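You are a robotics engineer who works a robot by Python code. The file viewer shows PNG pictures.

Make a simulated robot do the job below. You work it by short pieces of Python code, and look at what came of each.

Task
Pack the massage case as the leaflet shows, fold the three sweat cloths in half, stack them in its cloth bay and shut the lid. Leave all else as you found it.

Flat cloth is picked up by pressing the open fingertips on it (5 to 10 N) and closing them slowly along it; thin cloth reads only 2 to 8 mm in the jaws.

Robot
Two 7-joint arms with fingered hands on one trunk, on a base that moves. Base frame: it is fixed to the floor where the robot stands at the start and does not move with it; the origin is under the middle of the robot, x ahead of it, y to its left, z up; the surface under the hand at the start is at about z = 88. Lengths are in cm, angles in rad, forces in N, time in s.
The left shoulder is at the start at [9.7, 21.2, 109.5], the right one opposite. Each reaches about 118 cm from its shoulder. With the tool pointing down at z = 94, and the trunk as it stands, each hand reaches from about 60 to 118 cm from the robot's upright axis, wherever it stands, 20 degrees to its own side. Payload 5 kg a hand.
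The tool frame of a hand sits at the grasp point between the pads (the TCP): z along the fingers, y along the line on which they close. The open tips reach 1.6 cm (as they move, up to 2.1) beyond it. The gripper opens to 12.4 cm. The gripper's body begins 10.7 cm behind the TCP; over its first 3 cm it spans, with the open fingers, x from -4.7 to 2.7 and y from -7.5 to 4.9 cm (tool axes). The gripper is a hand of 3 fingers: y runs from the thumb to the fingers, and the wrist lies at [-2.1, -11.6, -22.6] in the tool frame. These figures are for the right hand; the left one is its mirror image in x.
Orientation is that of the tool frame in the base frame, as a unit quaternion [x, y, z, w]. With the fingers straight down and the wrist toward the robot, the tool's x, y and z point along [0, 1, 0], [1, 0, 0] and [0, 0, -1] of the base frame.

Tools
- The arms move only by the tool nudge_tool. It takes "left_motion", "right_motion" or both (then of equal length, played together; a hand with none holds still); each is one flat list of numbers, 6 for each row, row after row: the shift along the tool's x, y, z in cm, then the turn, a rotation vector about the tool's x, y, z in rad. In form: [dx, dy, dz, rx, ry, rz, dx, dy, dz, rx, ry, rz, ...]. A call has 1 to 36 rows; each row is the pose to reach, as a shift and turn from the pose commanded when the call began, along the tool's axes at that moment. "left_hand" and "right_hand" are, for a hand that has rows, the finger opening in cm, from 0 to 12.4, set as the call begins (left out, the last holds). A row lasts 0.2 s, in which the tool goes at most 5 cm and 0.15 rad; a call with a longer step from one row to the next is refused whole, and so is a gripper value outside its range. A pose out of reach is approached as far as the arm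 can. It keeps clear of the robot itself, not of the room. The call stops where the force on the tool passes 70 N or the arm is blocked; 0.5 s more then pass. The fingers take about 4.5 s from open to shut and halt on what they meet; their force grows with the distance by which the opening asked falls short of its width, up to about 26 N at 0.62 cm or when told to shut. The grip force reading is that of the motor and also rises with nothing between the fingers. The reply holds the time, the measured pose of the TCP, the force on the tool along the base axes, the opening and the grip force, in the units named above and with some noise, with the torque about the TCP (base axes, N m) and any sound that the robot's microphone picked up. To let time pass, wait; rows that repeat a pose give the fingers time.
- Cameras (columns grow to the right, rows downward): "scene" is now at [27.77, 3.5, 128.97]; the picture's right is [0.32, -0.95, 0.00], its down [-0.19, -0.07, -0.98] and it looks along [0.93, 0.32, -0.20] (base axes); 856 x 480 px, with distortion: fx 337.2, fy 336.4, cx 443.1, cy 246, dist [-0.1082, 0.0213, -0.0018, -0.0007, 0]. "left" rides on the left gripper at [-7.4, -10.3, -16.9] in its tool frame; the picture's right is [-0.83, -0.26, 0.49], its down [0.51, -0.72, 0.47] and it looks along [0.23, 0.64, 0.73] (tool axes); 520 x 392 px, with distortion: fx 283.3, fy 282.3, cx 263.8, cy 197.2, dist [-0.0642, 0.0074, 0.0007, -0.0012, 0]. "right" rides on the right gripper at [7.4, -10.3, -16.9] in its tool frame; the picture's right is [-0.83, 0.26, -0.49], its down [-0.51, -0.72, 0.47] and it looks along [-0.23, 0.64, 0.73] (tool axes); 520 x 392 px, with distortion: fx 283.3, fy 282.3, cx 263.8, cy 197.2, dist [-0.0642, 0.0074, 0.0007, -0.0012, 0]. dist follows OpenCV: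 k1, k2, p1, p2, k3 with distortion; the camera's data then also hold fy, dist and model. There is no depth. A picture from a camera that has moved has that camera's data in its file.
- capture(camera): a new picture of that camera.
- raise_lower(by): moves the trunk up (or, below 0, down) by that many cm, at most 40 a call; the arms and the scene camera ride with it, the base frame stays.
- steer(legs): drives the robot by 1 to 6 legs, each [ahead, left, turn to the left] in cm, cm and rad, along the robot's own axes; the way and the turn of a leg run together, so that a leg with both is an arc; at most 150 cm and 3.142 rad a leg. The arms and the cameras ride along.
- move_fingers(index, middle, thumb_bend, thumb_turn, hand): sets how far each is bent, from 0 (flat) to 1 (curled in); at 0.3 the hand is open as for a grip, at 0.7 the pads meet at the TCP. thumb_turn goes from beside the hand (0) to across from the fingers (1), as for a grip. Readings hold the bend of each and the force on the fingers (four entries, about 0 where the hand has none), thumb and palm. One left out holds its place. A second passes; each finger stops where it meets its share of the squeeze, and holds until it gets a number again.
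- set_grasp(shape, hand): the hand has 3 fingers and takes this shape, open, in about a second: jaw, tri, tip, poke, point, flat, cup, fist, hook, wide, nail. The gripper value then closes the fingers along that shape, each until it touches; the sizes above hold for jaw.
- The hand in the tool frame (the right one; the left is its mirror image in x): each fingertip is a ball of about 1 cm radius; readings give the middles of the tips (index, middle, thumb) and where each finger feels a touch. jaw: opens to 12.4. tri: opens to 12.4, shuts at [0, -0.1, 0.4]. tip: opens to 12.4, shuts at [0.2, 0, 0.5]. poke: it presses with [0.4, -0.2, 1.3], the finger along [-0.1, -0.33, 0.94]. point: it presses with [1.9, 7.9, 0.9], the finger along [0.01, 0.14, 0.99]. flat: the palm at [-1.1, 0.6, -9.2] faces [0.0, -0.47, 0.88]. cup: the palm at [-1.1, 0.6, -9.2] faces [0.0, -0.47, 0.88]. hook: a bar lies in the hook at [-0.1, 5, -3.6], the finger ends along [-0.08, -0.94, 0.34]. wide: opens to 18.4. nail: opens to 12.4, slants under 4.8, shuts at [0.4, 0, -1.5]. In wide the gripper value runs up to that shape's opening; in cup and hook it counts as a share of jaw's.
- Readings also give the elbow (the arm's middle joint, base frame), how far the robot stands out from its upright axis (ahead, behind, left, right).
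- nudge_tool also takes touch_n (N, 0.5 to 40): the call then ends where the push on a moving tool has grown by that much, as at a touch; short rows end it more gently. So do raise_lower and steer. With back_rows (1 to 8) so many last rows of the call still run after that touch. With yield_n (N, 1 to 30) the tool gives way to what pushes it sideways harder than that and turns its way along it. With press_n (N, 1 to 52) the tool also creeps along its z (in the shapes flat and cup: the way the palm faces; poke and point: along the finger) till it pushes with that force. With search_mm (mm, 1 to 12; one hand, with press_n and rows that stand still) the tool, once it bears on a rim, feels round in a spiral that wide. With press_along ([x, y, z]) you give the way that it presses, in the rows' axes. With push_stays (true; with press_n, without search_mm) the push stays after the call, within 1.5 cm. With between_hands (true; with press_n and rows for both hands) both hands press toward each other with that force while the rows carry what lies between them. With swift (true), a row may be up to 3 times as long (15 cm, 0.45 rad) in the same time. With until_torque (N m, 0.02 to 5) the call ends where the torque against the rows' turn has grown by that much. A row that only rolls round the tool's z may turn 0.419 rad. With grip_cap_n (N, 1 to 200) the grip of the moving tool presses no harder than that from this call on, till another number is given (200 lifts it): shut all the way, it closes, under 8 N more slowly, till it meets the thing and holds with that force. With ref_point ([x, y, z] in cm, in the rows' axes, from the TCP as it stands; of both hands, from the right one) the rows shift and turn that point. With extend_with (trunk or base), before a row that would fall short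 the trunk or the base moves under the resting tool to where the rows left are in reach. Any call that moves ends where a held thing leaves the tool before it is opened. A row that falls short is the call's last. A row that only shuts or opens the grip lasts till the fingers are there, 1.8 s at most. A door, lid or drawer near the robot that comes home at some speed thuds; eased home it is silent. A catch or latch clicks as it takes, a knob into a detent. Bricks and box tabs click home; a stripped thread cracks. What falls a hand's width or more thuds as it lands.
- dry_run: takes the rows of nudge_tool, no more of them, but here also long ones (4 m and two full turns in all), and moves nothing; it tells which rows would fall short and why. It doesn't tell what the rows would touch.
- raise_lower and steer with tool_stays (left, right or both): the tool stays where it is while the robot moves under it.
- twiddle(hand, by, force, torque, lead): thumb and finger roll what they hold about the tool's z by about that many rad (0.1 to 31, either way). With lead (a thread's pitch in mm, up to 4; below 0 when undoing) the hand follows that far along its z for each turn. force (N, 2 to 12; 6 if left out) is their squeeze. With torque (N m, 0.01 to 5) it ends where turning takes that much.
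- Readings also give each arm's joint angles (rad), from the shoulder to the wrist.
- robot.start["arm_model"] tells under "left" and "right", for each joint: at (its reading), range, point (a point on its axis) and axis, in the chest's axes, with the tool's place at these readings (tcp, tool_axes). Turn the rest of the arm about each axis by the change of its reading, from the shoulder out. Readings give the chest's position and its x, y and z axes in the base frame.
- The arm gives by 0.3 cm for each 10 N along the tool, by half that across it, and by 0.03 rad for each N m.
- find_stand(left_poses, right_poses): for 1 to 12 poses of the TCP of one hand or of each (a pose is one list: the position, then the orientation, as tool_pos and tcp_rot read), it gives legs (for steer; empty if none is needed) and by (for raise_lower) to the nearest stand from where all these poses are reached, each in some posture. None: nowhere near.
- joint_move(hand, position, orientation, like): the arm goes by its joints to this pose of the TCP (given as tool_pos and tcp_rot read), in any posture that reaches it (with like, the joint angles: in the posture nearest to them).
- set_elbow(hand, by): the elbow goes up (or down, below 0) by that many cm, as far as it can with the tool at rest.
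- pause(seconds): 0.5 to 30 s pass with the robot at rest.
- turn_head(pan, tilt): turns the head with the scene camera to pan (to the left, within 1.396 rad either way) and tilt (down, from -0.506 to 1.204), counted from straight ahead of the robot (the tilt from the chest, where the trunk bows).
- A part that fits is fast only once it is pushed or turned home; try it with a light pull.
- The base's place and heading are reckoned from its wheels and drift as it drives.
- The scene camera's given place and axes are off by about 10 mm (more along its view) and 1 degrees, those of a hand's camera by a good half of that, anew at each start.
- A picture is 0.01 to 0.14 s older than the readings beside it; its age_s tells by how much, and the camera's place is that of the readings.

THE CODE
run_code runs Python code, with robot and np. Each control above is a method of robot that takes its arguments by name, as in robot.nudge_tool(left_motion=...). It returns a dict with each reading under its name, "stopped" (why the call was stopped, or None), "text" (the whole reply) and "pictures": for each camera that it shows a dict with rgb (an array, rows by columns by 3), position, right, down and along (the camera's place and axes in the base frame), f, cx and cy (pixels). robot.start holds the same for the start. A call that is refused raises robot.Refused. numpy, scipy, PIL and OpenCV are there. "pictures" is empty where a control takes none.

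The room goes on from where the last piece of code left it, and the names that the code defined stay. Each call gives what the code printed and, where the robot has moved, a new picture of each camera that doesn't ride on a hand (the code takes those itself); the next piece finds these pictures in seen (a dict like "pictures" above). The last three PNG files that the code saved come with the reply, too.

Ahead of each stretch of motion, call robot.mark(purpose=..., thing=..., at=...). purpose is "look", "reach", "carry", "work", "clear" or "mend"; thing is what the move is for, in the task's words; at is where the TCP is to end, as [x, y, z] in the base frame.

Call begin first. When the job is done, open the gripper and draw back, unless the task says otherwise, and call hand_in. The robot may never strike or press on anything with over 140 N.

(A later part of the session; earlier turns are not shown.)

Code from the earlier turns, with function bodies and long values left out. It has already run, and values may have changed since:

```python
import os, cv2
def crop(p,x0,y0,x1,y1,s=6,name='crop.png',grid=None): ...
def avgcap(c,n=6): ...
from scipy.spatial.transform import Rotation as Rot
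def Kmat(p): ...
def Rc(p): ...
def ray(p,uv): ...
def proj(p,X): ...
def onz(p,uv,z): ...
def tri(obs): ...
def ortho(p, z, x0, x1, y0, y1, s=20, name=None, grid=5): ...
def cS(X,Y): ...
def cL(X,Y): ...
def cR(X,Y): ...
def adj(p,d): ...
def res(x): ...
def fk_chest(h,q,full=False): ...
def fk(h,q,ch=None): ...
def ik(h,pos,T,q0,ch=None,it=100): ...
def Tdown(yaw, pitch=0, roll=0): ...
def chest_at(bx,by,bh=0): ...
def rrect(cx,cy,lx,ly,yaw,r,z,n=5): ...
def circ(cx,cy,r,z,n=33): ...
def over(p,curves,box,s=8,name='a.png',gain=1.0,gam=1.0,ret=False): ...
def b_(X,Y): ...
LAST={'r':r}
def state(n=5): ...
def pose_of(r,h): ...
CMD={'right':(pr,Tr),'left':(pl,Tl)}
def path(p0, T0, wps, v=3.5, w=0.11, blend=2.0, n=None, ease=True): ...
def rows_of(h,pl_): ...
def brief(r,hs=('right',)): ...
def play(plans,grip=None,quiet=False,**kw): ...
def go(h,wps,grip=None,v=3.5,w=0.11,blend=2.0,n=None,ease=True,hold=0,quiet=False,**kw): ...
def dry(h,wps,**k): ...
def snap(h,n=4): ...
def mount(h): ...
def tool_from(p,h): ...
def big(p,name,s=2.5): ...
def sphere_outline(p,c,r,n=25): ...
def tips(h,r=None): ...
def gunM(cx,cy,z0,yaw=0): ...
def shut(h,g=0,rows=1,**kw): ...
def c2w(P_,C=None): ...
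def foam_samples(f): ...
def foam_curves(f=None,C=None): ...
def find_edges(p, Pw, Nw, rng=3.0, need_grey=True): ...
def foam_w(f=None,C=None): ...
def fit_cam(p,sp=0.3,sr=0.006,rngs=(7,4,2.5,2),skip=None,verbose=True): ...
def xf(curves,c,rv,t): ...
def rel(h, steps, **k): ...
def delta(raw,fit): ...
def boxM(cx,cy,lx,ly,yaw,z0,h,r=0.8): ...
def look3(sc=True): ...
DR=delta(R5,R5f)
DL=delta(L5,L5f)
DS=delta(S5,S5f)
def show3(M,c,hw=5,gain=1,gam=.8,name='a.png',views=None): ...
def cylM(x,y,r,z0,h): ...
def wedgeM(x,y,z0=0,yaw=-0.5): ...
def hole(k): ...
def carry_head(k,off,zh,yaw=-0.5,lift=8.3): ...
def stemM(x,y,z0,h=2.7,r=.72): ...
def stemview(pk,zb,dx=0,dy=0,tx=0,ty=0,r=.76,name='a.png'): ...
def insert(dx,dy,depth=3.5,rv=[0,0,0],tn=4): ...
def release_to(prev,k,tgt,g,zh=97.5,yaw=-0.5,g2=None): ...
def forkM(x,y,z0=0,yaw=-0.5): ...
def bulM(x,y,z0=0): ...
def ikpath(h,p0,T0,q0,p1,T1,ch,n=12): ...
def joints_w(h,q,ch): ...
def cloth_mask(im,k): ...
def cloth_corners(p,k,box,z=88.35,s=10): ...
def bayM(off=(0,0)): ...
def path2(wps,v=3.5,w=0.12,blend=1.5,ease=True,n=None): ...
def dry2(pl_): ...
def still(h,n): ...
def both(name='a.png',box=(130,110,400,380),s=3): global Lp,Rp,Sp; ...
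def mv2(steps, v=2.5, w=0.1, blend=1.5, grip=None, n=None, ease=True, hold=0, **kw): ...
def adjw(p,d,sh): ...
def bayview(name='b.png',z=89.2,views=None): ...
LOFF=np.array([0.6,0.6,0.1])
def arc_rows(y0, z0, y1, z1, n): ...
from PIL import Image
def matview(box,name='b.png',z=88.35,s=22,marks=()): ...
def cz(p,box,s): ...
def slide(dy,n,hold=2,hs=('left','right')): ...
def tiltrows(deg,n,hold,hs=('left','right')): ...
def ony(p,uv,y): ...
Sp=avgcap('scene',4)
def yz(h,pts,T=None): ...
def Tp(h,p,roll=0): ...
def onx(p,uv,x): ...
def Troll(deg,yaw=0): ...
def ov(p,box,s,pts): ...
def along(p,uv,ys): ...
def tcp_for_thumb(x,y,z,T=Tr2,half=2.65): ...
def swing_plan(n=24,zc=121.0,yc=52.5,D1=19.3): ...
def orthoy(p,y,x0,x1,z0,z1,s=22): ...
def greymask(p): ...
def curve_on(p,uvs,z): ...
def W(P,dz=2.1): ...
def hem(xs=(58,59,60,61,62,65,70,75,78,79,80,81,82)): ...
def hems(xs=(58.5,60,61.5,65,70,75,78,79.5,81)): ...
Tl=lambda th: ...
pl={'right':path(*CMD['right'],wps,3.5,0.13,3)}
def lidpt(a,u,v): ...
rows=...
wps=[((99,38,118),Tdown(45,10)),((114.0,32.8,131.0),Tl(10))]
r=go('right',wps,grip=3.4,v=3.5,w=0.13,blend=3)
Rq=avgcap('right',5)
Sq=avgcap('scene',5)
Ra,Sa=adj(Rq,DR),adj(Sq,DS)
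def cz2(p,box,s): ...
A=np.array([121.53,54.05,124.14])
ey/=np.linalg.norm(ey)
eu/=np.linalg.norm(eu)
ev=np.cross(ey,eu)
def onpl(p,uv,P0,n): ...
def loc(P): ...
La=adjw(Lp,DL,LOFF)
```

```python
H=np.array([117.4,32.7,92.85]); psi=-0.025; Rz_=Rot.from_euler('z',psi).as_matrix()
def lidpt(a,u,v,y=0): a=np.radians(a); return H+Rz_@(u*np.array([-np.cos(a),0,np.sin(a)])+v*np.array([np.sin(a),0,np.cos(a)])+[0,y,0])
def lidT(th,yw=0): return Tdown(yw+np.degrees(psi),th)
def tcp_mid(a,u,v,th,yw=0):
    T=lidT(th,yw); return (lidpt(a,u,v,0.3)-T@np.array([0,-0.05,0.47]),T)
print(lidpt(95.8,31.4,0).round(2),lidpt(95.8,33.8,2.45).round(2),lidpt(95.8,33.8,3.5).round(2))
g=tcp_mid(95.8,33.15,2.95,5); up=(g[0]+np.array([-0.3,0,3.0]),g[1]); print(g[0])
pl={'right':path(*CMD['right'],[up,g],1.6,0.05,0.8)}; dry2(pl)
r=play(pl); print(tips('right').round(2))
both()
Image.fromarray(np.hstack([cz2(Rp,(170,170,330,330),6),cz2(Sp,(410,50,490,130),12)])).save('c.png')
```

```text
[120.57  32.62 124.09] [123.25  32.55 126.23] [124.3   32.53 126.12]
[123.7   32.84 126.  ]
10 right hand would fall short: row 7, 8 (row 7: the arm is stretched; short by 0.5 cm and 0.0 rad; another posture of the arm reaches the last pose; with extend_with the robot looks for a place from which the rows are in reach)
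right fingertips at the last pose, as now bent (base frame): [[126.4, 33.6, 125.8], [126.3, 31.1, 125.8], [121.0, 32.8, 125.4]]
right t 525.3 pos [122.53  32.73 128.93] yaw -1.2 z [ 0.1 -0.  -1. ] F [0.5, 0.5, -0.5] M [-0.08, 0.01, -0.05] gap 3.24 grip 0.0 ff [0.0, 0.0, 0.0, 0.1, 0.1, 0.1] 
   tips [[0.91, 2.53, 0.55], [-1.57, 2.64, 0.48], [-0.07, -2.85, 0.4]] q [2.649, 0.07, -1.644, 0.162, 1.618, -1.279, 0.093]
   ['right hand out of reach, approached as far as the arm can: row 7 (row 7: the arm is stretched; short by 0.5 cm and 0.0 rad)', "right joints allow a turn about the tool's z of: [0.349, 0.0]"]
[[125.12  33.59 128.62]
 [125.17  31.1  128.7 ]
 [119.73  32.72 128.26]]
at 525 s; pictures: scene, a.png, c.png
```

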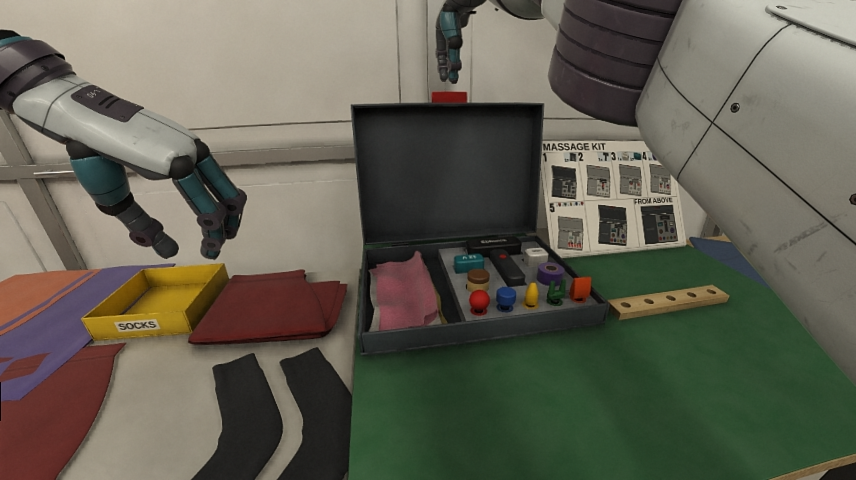

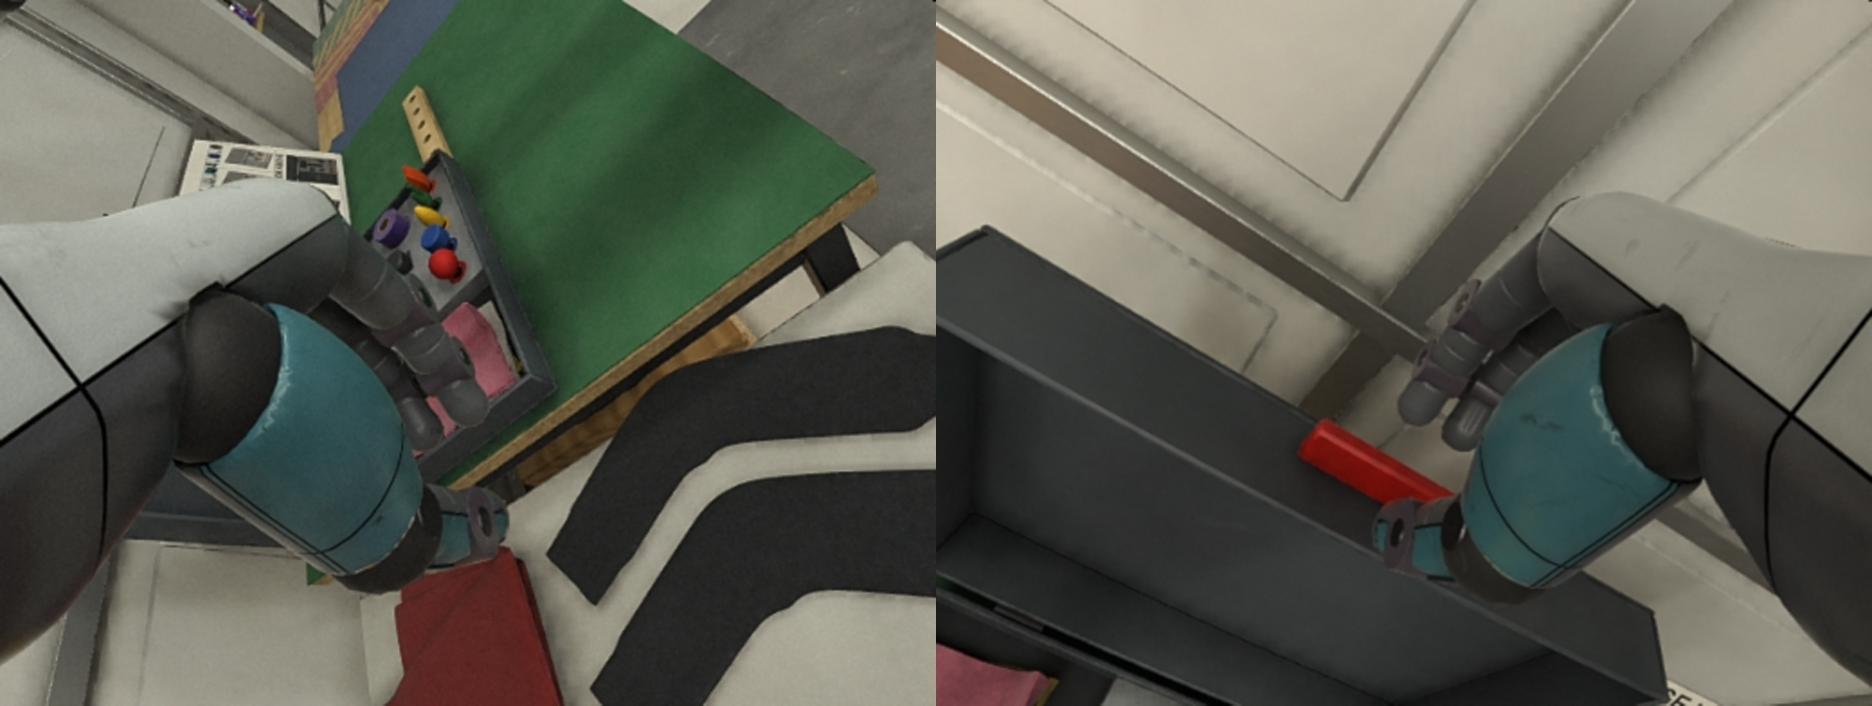

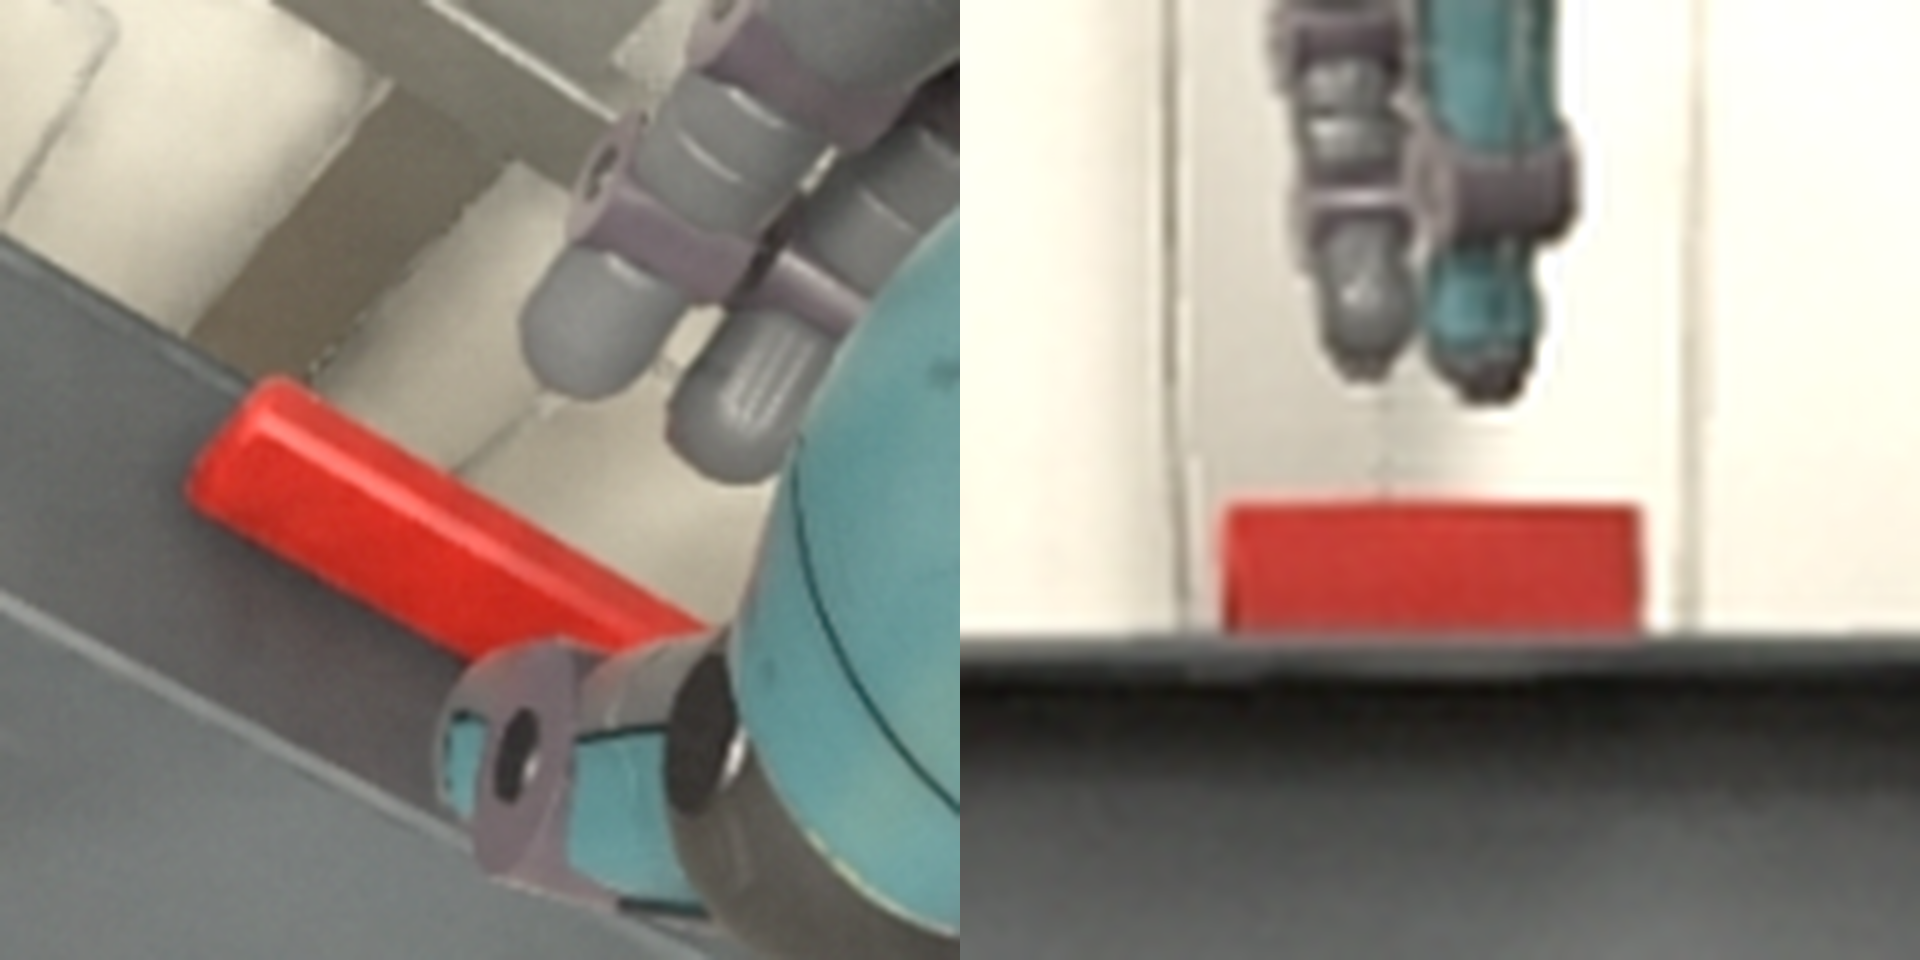

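```python
Ra0=Ra; Ra=adj(avgcap('right',4),DR); Sa=adj(Sp,DS)
print('top front L',tri([(Ra0,(210+20,175+17.5)),(Ra,(170+258/6,170+420/6)),(Sa,(432.3,92.2))]))
print('top back L',tri([(Ra0,(210+22,175+11.5)),(Ra,(170+275/6,170+376/6))]))
print('base front L',tri([(Ra0,(210+11,175+29.5)),(Ra,(170+190/6,170+503/6))]))
print('lid back L',tri([(Ra0,(40+51.5,95+11.3)),(Ra,((988-936)/1.8,226/1.8))]))
print('thumb seen',onx(Sa,(410+(1485-960)/12,50+405/12),119.7).round(2),'index',onx(Sa,(410+(1365-960)/12,50+382/12),125.1).round(2))
for th in (7,8,10):
    g=tcp_mid(95.8,33.15,2.95,th); mid=(np.array([123.4,32.85,128.2]),g[1])
    pl={'right':path(*CMD['right'],[mid,g],0.8,0.05,0.4)}; dry2(pl)
```

```text
top front L (array([123.53,  36.45, 126.23]), [array([ 0.9, -0.4]), array([-0.3,  1. ]), array([-0.4,  0.1])])
top back L (array([124.26,  36.55, 126.36]), [array([0.5, 0.2]), array([-0.6, -0.2])])
base front L (array([123.29,  36.48, 124.13]), [array([0.2, 0.1]), array([-0.2, -0.1])])
lid back L (array([126.95,  53.87, 123.28]), [array([0.5, 0.6]), array([-0.7, -0.8])])
thumb seen [119.7   32.46 127.95] index [125.1   33.43 128.44]
7 every row is in reach
right fingertips at the last pose, as now bent (base frame): [[126.5, 33.7, 125.8], [126.4, 31.2, 125.8], [121.1, 33.0, 125.3]]
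7 every row is in reach
right fingertips at the last pose, as now bent (base frame): [[126.5, 33.7, 125.9], [126.4, 31.2, 125.9], [121.1, 33.0, 125.2]]
7 every row is in reach
right fingertips at the last pose, as now bent (base frame): [[126.5, 33.7, 126.0], [126.4, 31.2, 126.0], [121.1, 33.0, 125.1]]
at 525 s; pictures: scene
```

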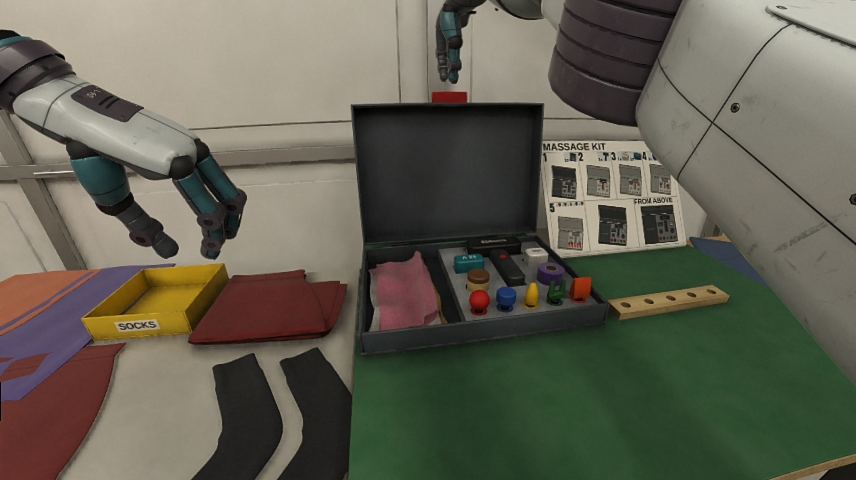

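```python
T=lidT(8); g=np.array([124.05,32.85,125.4])
pl={'right':path(*CMD['right'],[((123.75,32.85,128.0),T),(g,T)],0.7,0.05,0.4)}
d=robot.dry_run(right_motion=rows_of('right',pl['right'])); print(d['text'])
if 'every row' in d['text']:
    r=play(pl,touch_n=2.5); print(tips('right').round(2))
    both()
    Image.fromarray(np.hstack([cz2(Rp,(170,170,330,330),6),cz(Sp,(410,50,490,130),12)])).save('c.png')
```

```text
every row is in reach
right fingertips at the last pose, as now bent (base frame): [[126.9, 33.7, 125.3], [126.8, 31.2, 125.3], [121.5, 33.0, 124.6]]
right t 527.6 pos [124.19  32.91 125.41] yaw -1.6 z [ 0.14 -0.   -0.99] F [-0.3, -0.2, -0.1] M [0.03, -0.06, 0.02] gap 3.24 grip 0.0 ff [0.0, 0.0, 0.0, 0.0, 0.0, 0.0] 
   tips [[0.91, 2.53, 0.55], [-1.57, 2.64, 0.48], [-0.07, -2.85, 0.4]] q [2.592, 0.22, -1.534, 0.475, 1.436, -1.218, 0.278]
   ["right joints allow a turn about the tool's z of: [0.524, -0.175]"]
[[126.79  33.75 125.21]
 [126.83  31.27 125.29]
 [121.42  32.92 124.62]]
at 528 s; pictures: scene, a.png, c.png
```

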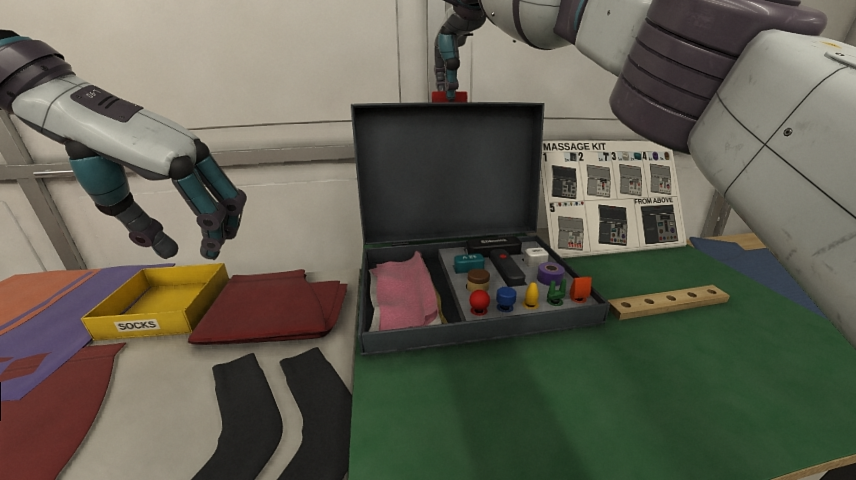

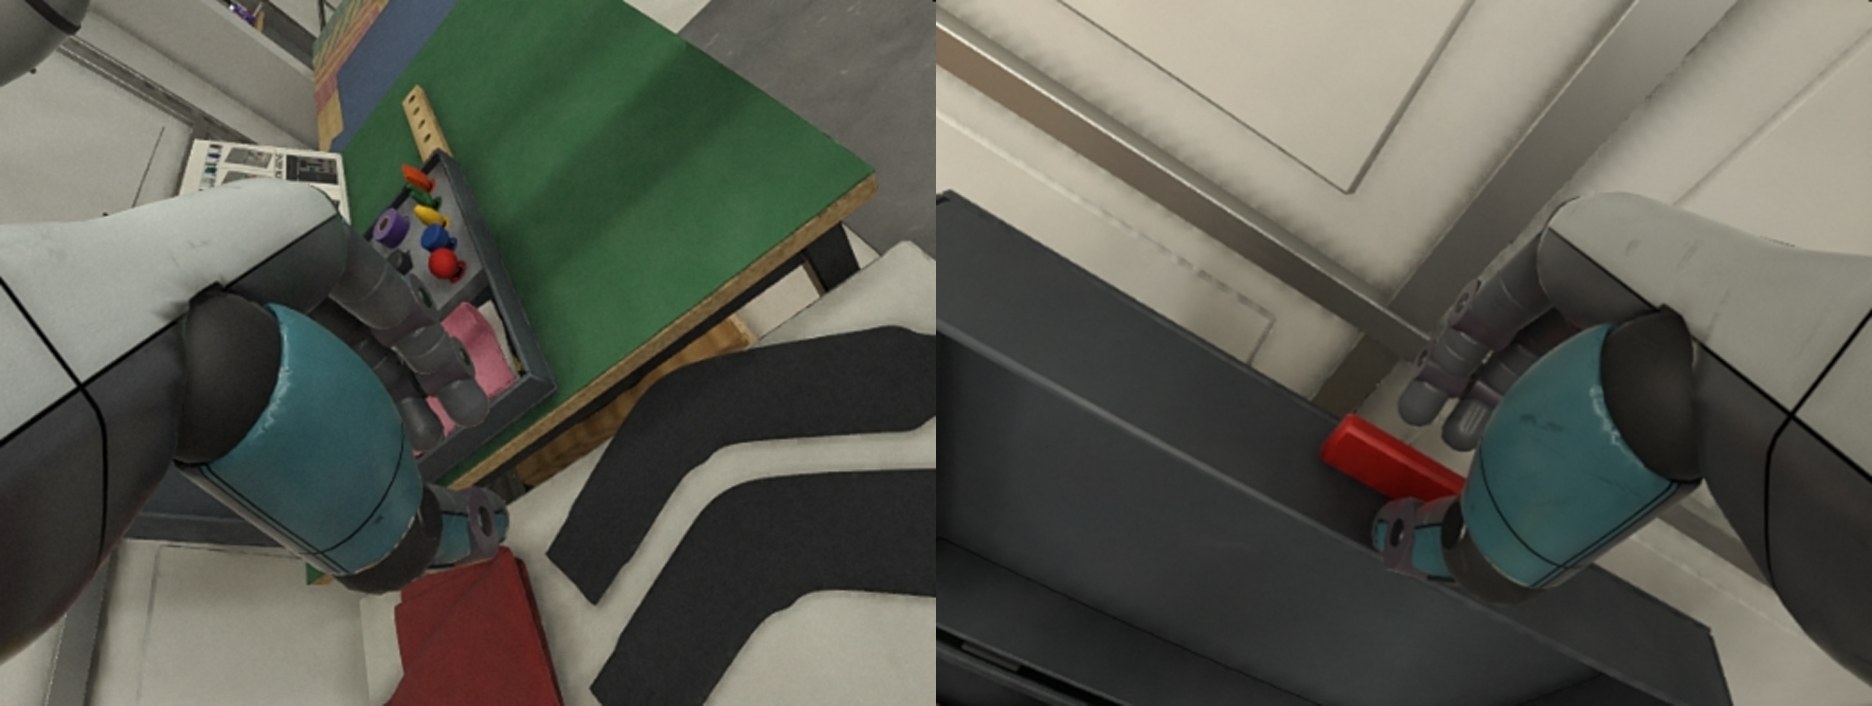

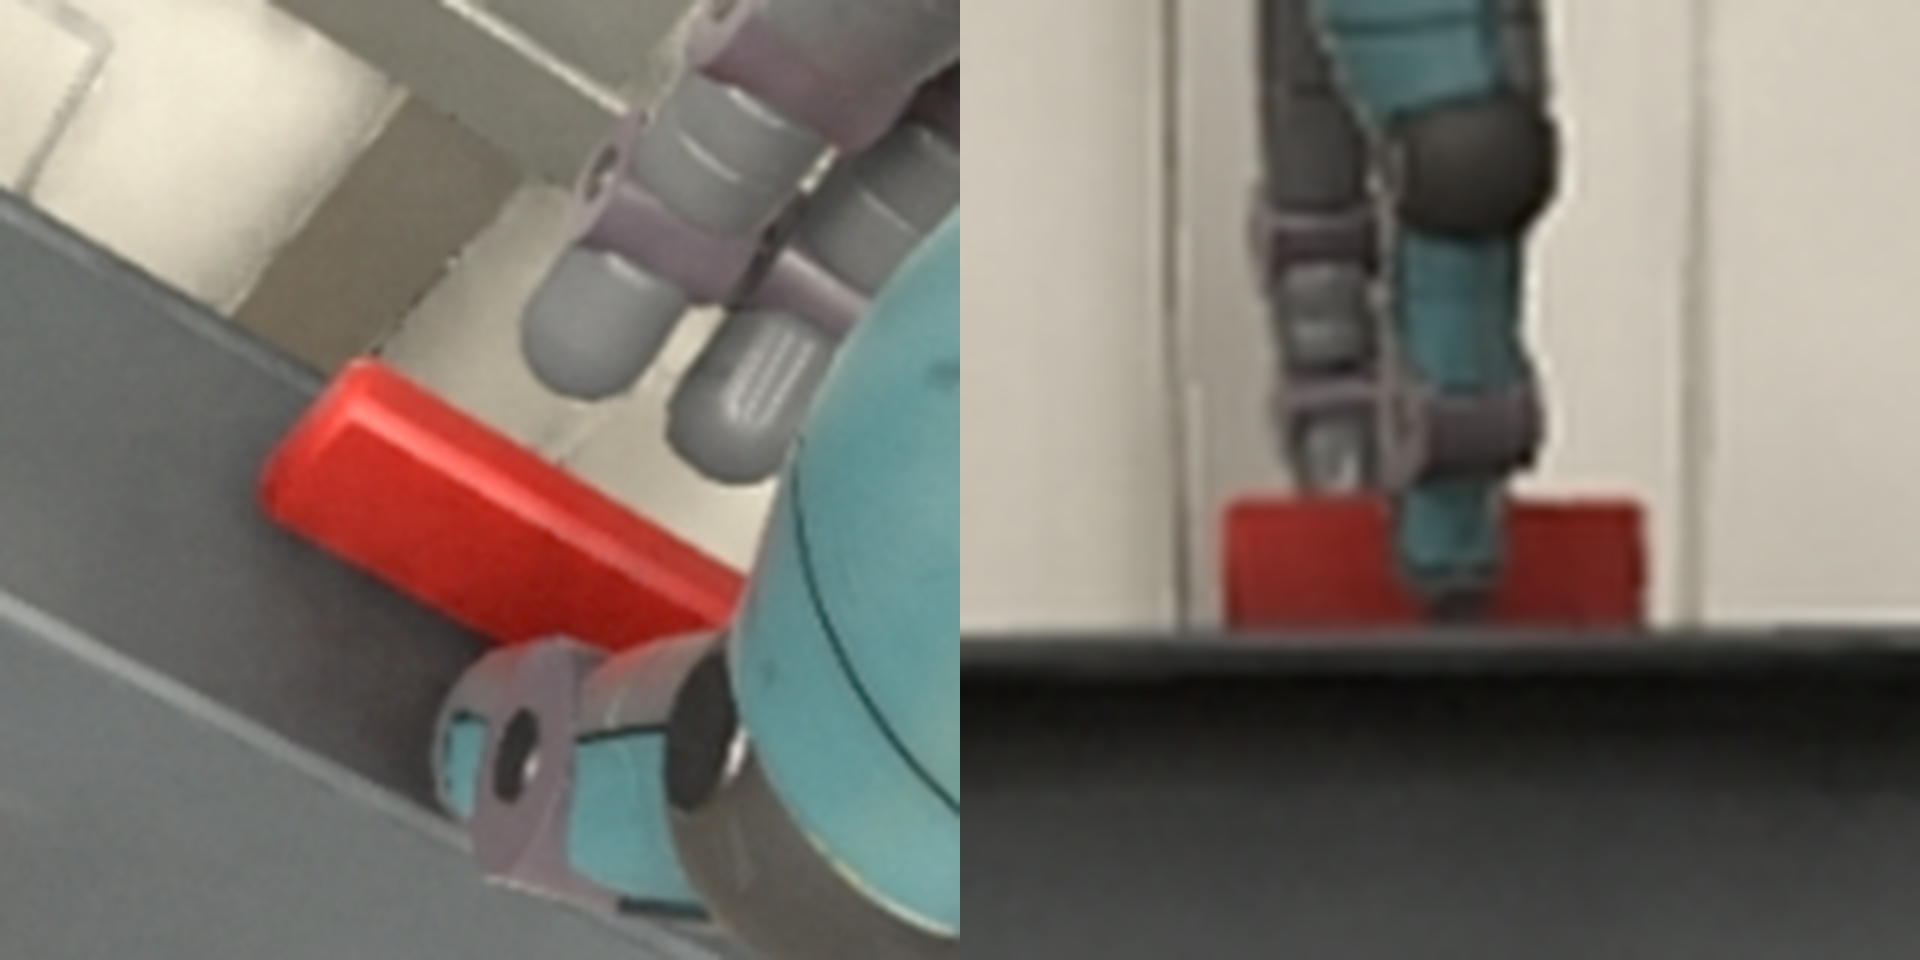

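```python
print(CMD)
print(H,psi)
both()
```

```text
{'right': (array([124.19,  32.91, 125.41]), array([[ 0.03,  0.99,  0.14],
       [ 1.  , -0.03, -0.  ],
       [ 0.  ,  0.14, -0.99]])), 'left': (array([ 82.07,  72.08, 111.96]), array([[ 0.97, -0.  ,  0.26],
       [-0.  , -1.  , -0.  ],
       [ 0.26,  0.  , -0.97]]))}
[117.4   32.7   92.85] -0.025
at 528 s; pictures: a.png
```

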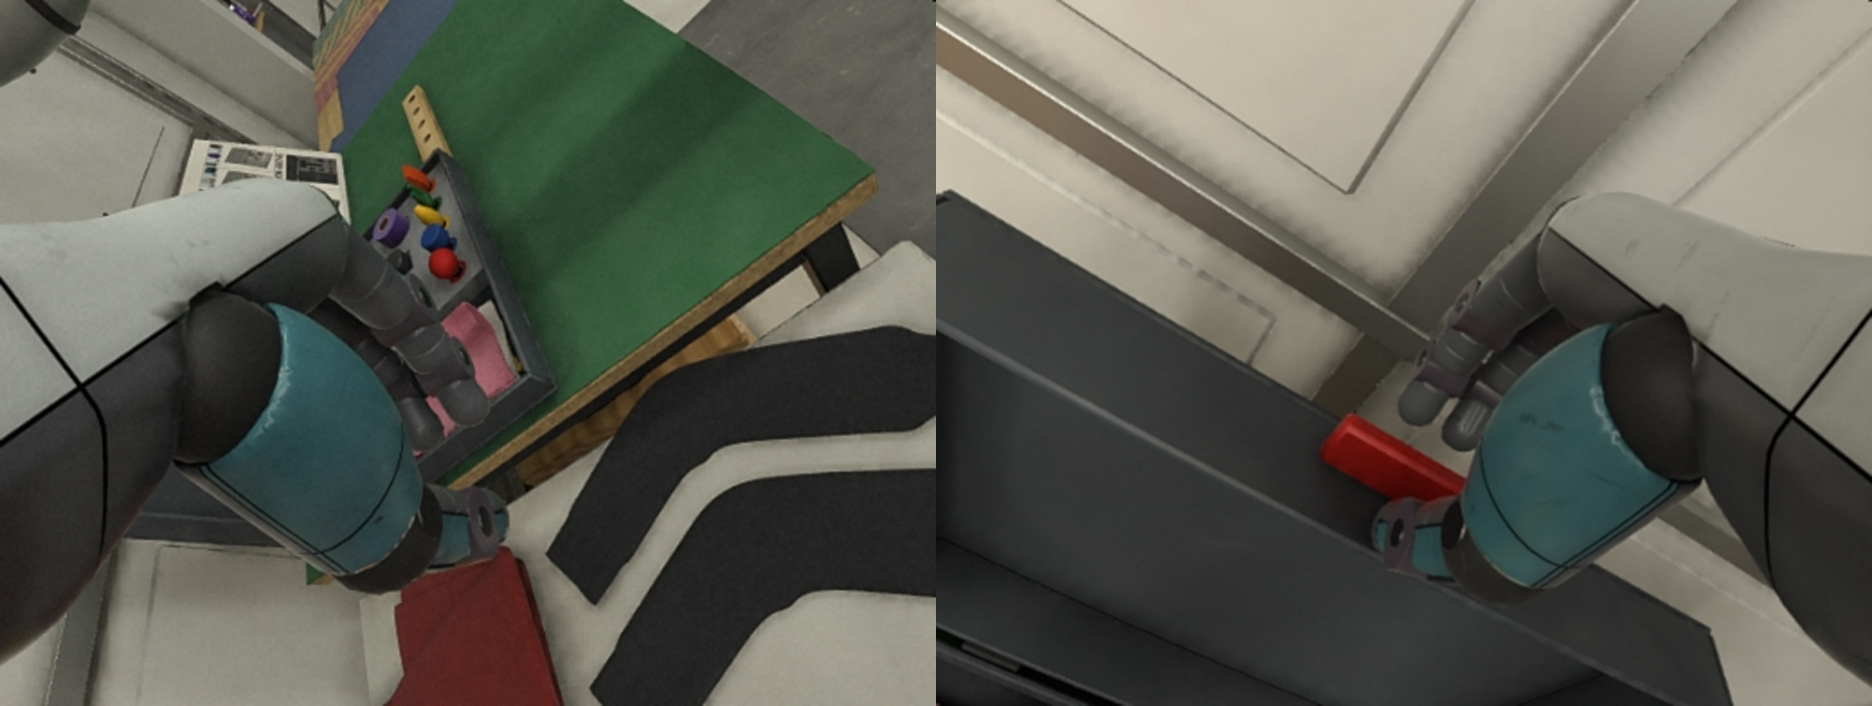

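```python
Image.fromarray(cv2.resize(Sp['rgb'],None,fx=2,fy=2,interpolation=cv2.INTER_CUBIC)).save('b.png')
def uv_of(p,a):
    d=Rz_.T@(np.array(p)-H); a=np.radians(a)
    return d@np.array([-np.cos(a),0,np.sin(a)]), d@np.array([np.sin(a),0,np.cos(a)]), d[1]
p0,T0=CMD['right']
mid0=p0+T0@np.array([0,-0.05,0.47])
print(mid0,uv_of(mid0,95.8))
for t in tips('right'): print(t,uv_of(t,95.8))
print(LAST['r']['text'])
```

```text
[124.2   32.91 124.94] (np.float64(32.61023534973502), np.float64(3.5199481161216752), np.float64(0.38117822869075074))
[126.79  33.75 125.21] (np.float64(33.145013800697264), np.float64(6.047077995970038), np.float64(1.2859028159348882))
[126.83  31.27 125.29] (np.float64(33.23056187925502), np.float64(6.134036066420838), np.float64(-1.194524530358196))
[121.42  32.92 124.62] (np.float64(32.01663778491196), np.float64(0.7825558618659584), np.float64(0.31694757108155447))
clock: 527.6
left_tool_pos: [82.02, 72.13, 111.95]
left_tcp_rot: [0.991, -0.001, 0.13, 0.002]
left_contact_force: [-0.4, 0.0, 0.0]
left_ft_torque: [-0.02, -0.06, 0.02]
left_finger_gap: 3.01
left_grasp_force: 0.1
left_shape: jaw
left_bend: [0.61, 0.61, 0.6, 1.0]
left_finger forces: [0.0, 0.1, 0.0, 0.1, 0.0, 0.0]
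left_fingertips: [[-0.89, 2.28, 0.5], [1.5, 2.36, 0.49], [0.06, -2.5, 0.3]]
left_joint angles: [2.063, 0.991, -0.838, 1.955, 1.902, -1.494, -0.602]
left_elbow: [56.4, 112.58, 108.6]
right_tool_pos: [124.19, 32.91, 125.41]
right_tcp_rot: [0.715, 0.696, 0.049, 0.048]
right_contact_force: [-0.3, -0.2, -0.1]
right_ft_torque: [0.03, -0.06, 0.02]
right_finger_gap: 3.24
right_grasp_force: 0.0
right_shape: jaw
right_bend: [0.59, 0.59, 0.59, 1.0]
right_finger forces: [0.0, 0.0, 0.0, 0.0, 0.0, 0.0]
right_fingertips: [[0.91, 2.53, 0.55], [-1.57, 2.64, 0.48], [-0.07, -2.85, 0.4]]
right_joint angles: [2.592, 0.22, -1.534, 0.475, 1.436, -1.218, 0.278]
right_elbow: [69.51, 24.41, 128.52]
right joints allow a turn about the tool's z of: [0.524, -0.175]
trunk travel left (down, up): [-28.8, 27.5]
robot x, y, heading: [17.19, 53.77, -0.025]
stands out: [115.0, 30.0, 69.0, 35.0]
chest position: [24.85, 53.54, 111.04]
chest axes: [[0.8135, -0.0195, -0.5812], [0.0239, 0.9997, 0.0], [0.581, -0.0139, 0.8138]]
head pan, tilt: [-0.199, 0.449]
at 528 s; pictures: b.png
```

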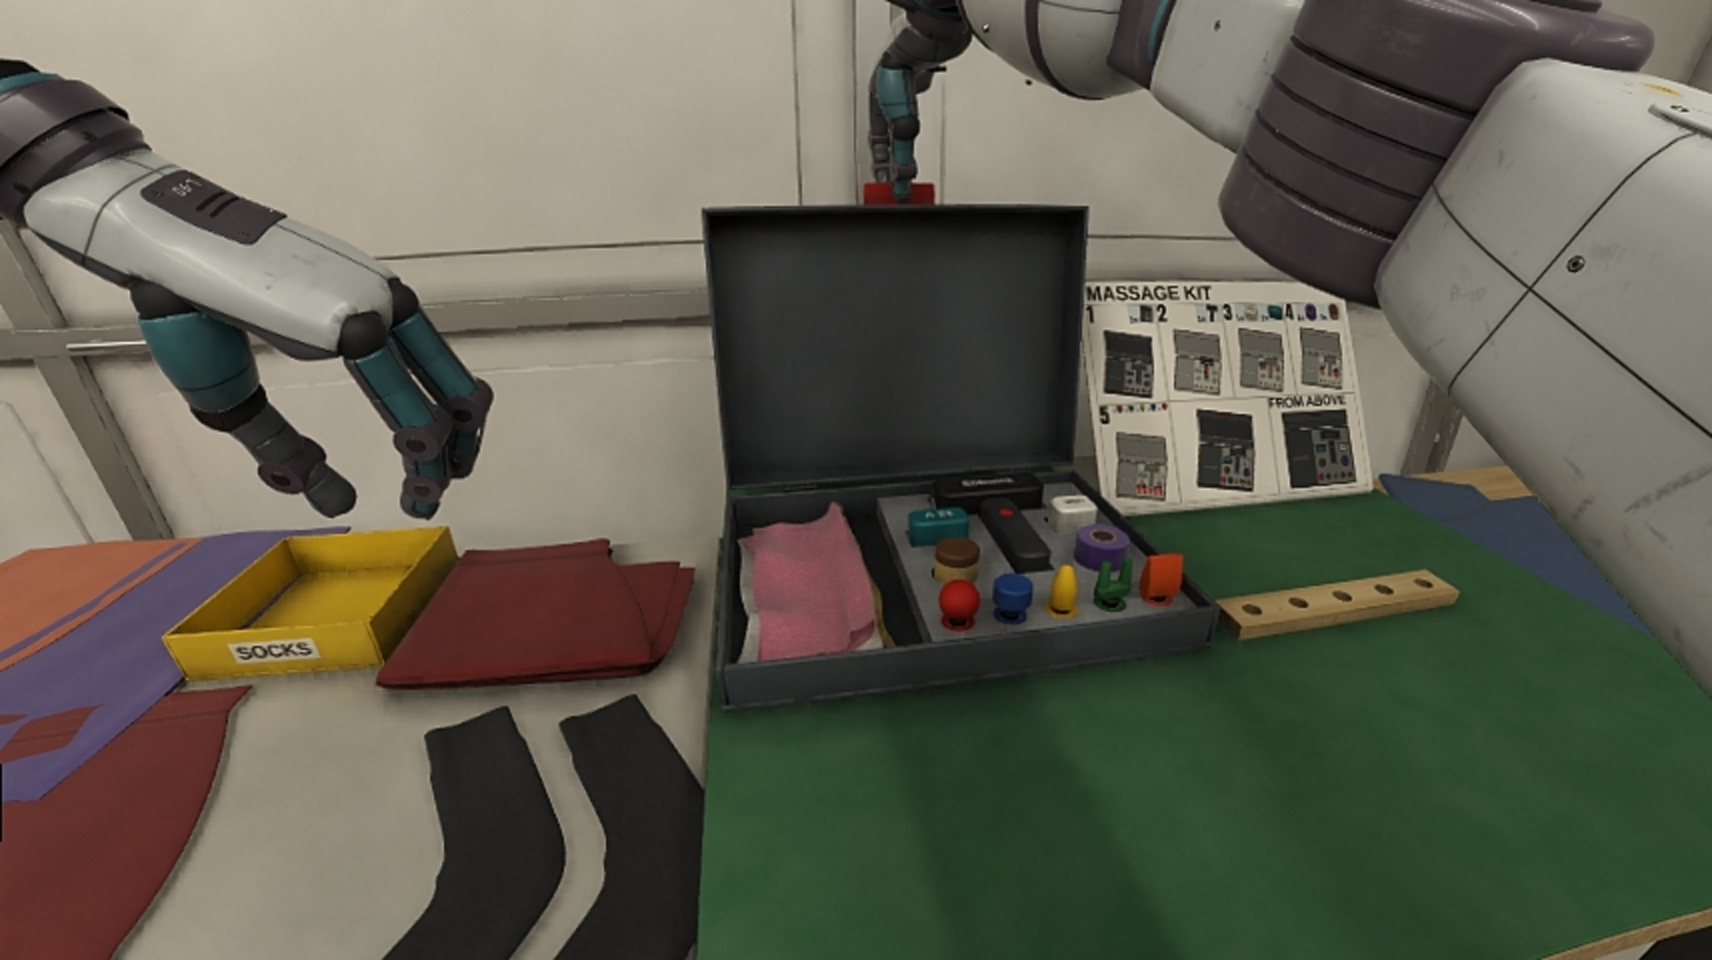

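```python
p0,T0=CMD['right']
N=22
k=np.arange(N); sp=np.minimum(1,np.minimum((k+0.6)/6,(N-k)/4.0)); s=np.cumsum(sp)/sp.sum()
pl=[]
for si in s:
    a=95.8+(62-95.8)*si
    u=32.61+(32.55-32.61)*si
    v=3.52+(3.1-3.52)*min(1,si*1.5)
    th=8+np.log1p(np.exp((82-a)/2.5))*2.5
    pl.append(tcp_mid(a,u,v,th,0))
print(pl[0][0],pl[-1][0],th)
rr=robot.dry_run(right_motion=rows_of('right',pl)); print(rr['text'])
if 'every row' in rr['text']:
    robot.mark(purpose='work',thing='lid',at=[float(x) for x in pl[-1][0]])
    r=play({'right':pl},1.6)
    print(r['right_elbow'])
    both()
```

```text
[124.08  32.83 125.43] [104.69  33.32 123.48] 28.00083851593224
every row is in reach
right fingertips at the last pose, as now bent (base frame): [[107.3, 34.2, 124.2], [107.2, 31.7, 124.2], [102.4, 33.4, 121.7]]
right t 532.3 pos [104.79  33.32 123.41] yaw -1.7 z [ 0.47 -0.01 -0.88] F [0.3, 0.0, -0.1] M [0.01, -0.03, 0.01] gap 1.61 grip 0.1 ff [0.2, 0.0, 0.0, 0.0, 0.0, 0.0] 
   tips [[0.88, 1.81, 0.56], [-1.52, 1.78, 0.44], [0.01, -1.82, 0.4]] q [2.618, 0.822, -1.543, 1.759, 0.972, -1.203, 1.049]
   ["right joints allow a turn about the tool's z of: [2.443, -3.491]"]
[57.19, -1.02, 124.6]
at 532 s; pictures: scene, a.png
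```

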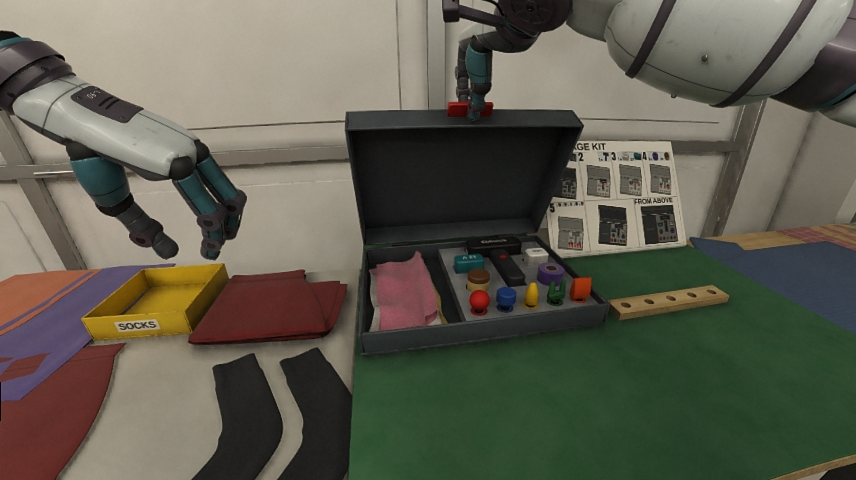

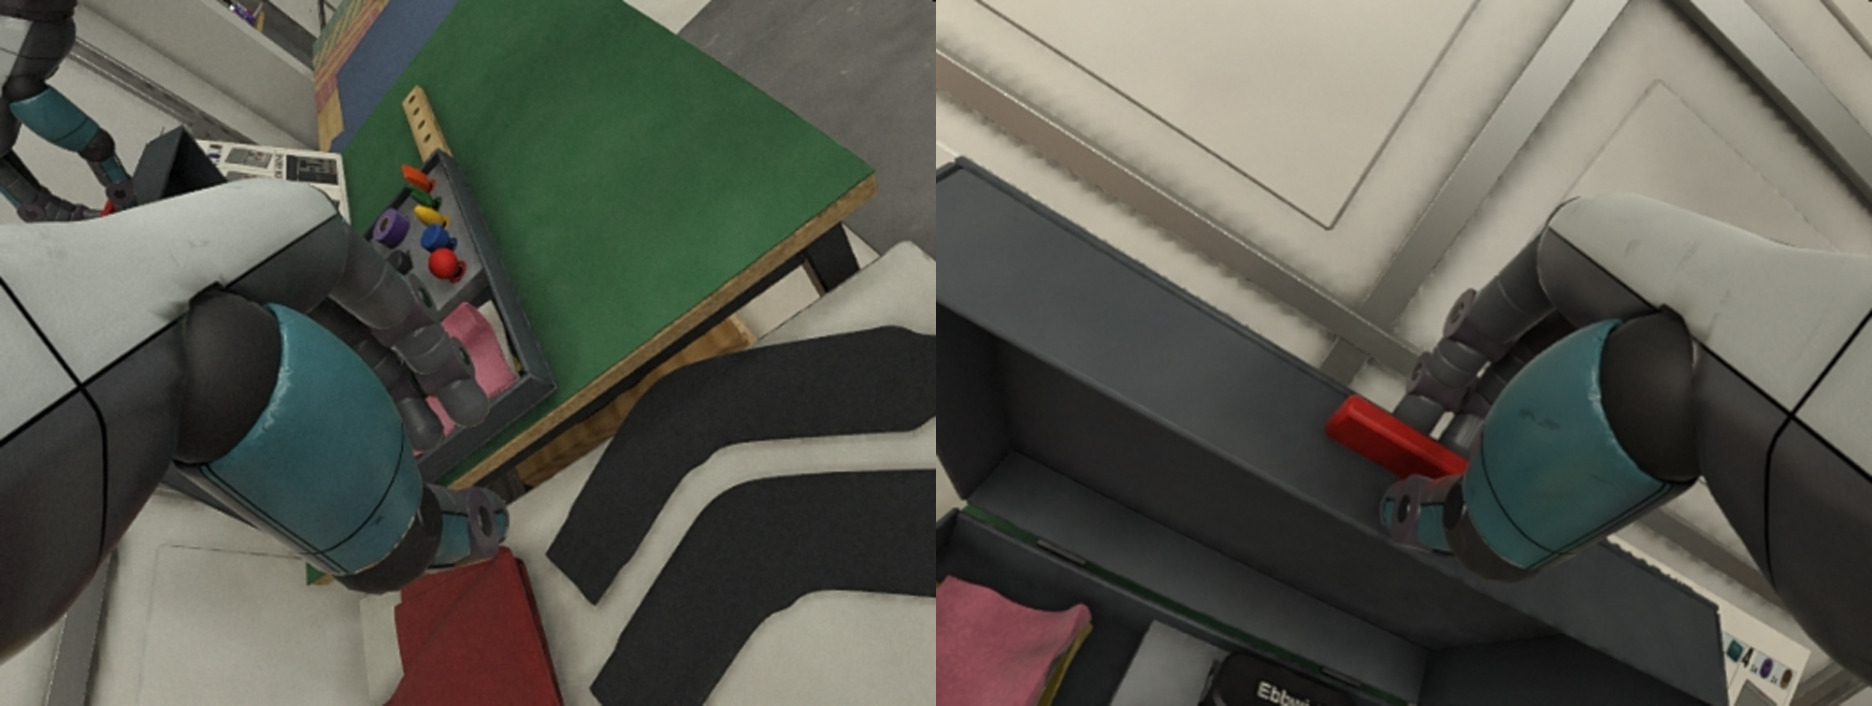

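```python
Sa=adj(Sp,DS); Ra=adj(Rp,DR)
def draw_lid(im,pc,a,box,s,col=(0,255,0)):
    def P(u,v,y):
        q=proj(pc,lidpt(a,u,v,y)); q=np.array(q).ravel()[:2]
        return (int((q[0]+.5-box[0])*s),int((q[1]+.5-box[1])*s))
    for (u0,v0,y0,u1,v1,y1) in [(31.4,0,-21,31.4,0,21),(31.4,5.2,-21,31.4,5.2,21),(33.8,2.4,-4,33.8,2.4,4),(33.8,3.5,-4,33.8,3.5,4),(31.4,2.4,-4,31.4,2.4,4),(31.4,2.4,-4,33.8,2.4,-4),(31.4,2.4,4,33.8,2.4,4),(33.8,2.4,4,33.8,3.5,4),(33.8,2.4,-4,33.8,3.5,-4)]:
        for t in np.linspace(0,1,25):
            cv2.circle(im,P(u0+(u1-u0)*t,v0+(v1-v0)*t,y0+(y1-y0)*t),1,col,-1)
    return im
def draw_tips(im,pc,box,s):
    for t in tips('right'):
        q=np.array(proj(pc,t)).ravel()[:2]; d=np.linalg.norm(t-pc['position'])
        cv2.circle(im,(int((q[0]+.5-box[0])*s),int((q[1]+.5-box[1])*s)),int(pc['f']/d*s),(255,255,0),1)
    return im
b1=(420,70,520,150); b2=(190,180,330,320)
i1=np.ascontiguousarray(cz(Sp,b1,9)); i2=np.ascontiguousarray(cz(Rp,b2,6))
draw_lid(i1,Sa,62,b1,9); draw_tips(i1,Sa,b1,9); draw_lid(i2,Ra,62,b2,6); draw_tips(i2,Ra,b2,6)
Image.fromarray(i1).save('b.png'); Image.fromarray(i2).save('c.png')
Image.fromarray(cz(Lp,(0,60,120,140),8)).save('d.png')
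for t in tips('right'): print(t,uv_of(t,62))
```

```text
[106.68  34.14 123.78] (np.float64(32.355579925535075), np.float64(5.020202289717724), np.float64(1.174004443269492))
[106.52  31.75 123.87] (np.float64(32.4840582098103), np.float64(4.978149103615252), np.float64(-1.2253756558411777))
[103.38  33.37 122.19] (np.float64(32.497857696896844), np.float64(1.3852656424643892), np.float64(0.3217177507586945))
at 532 s; pictures: b.png, c.png, d.png
```

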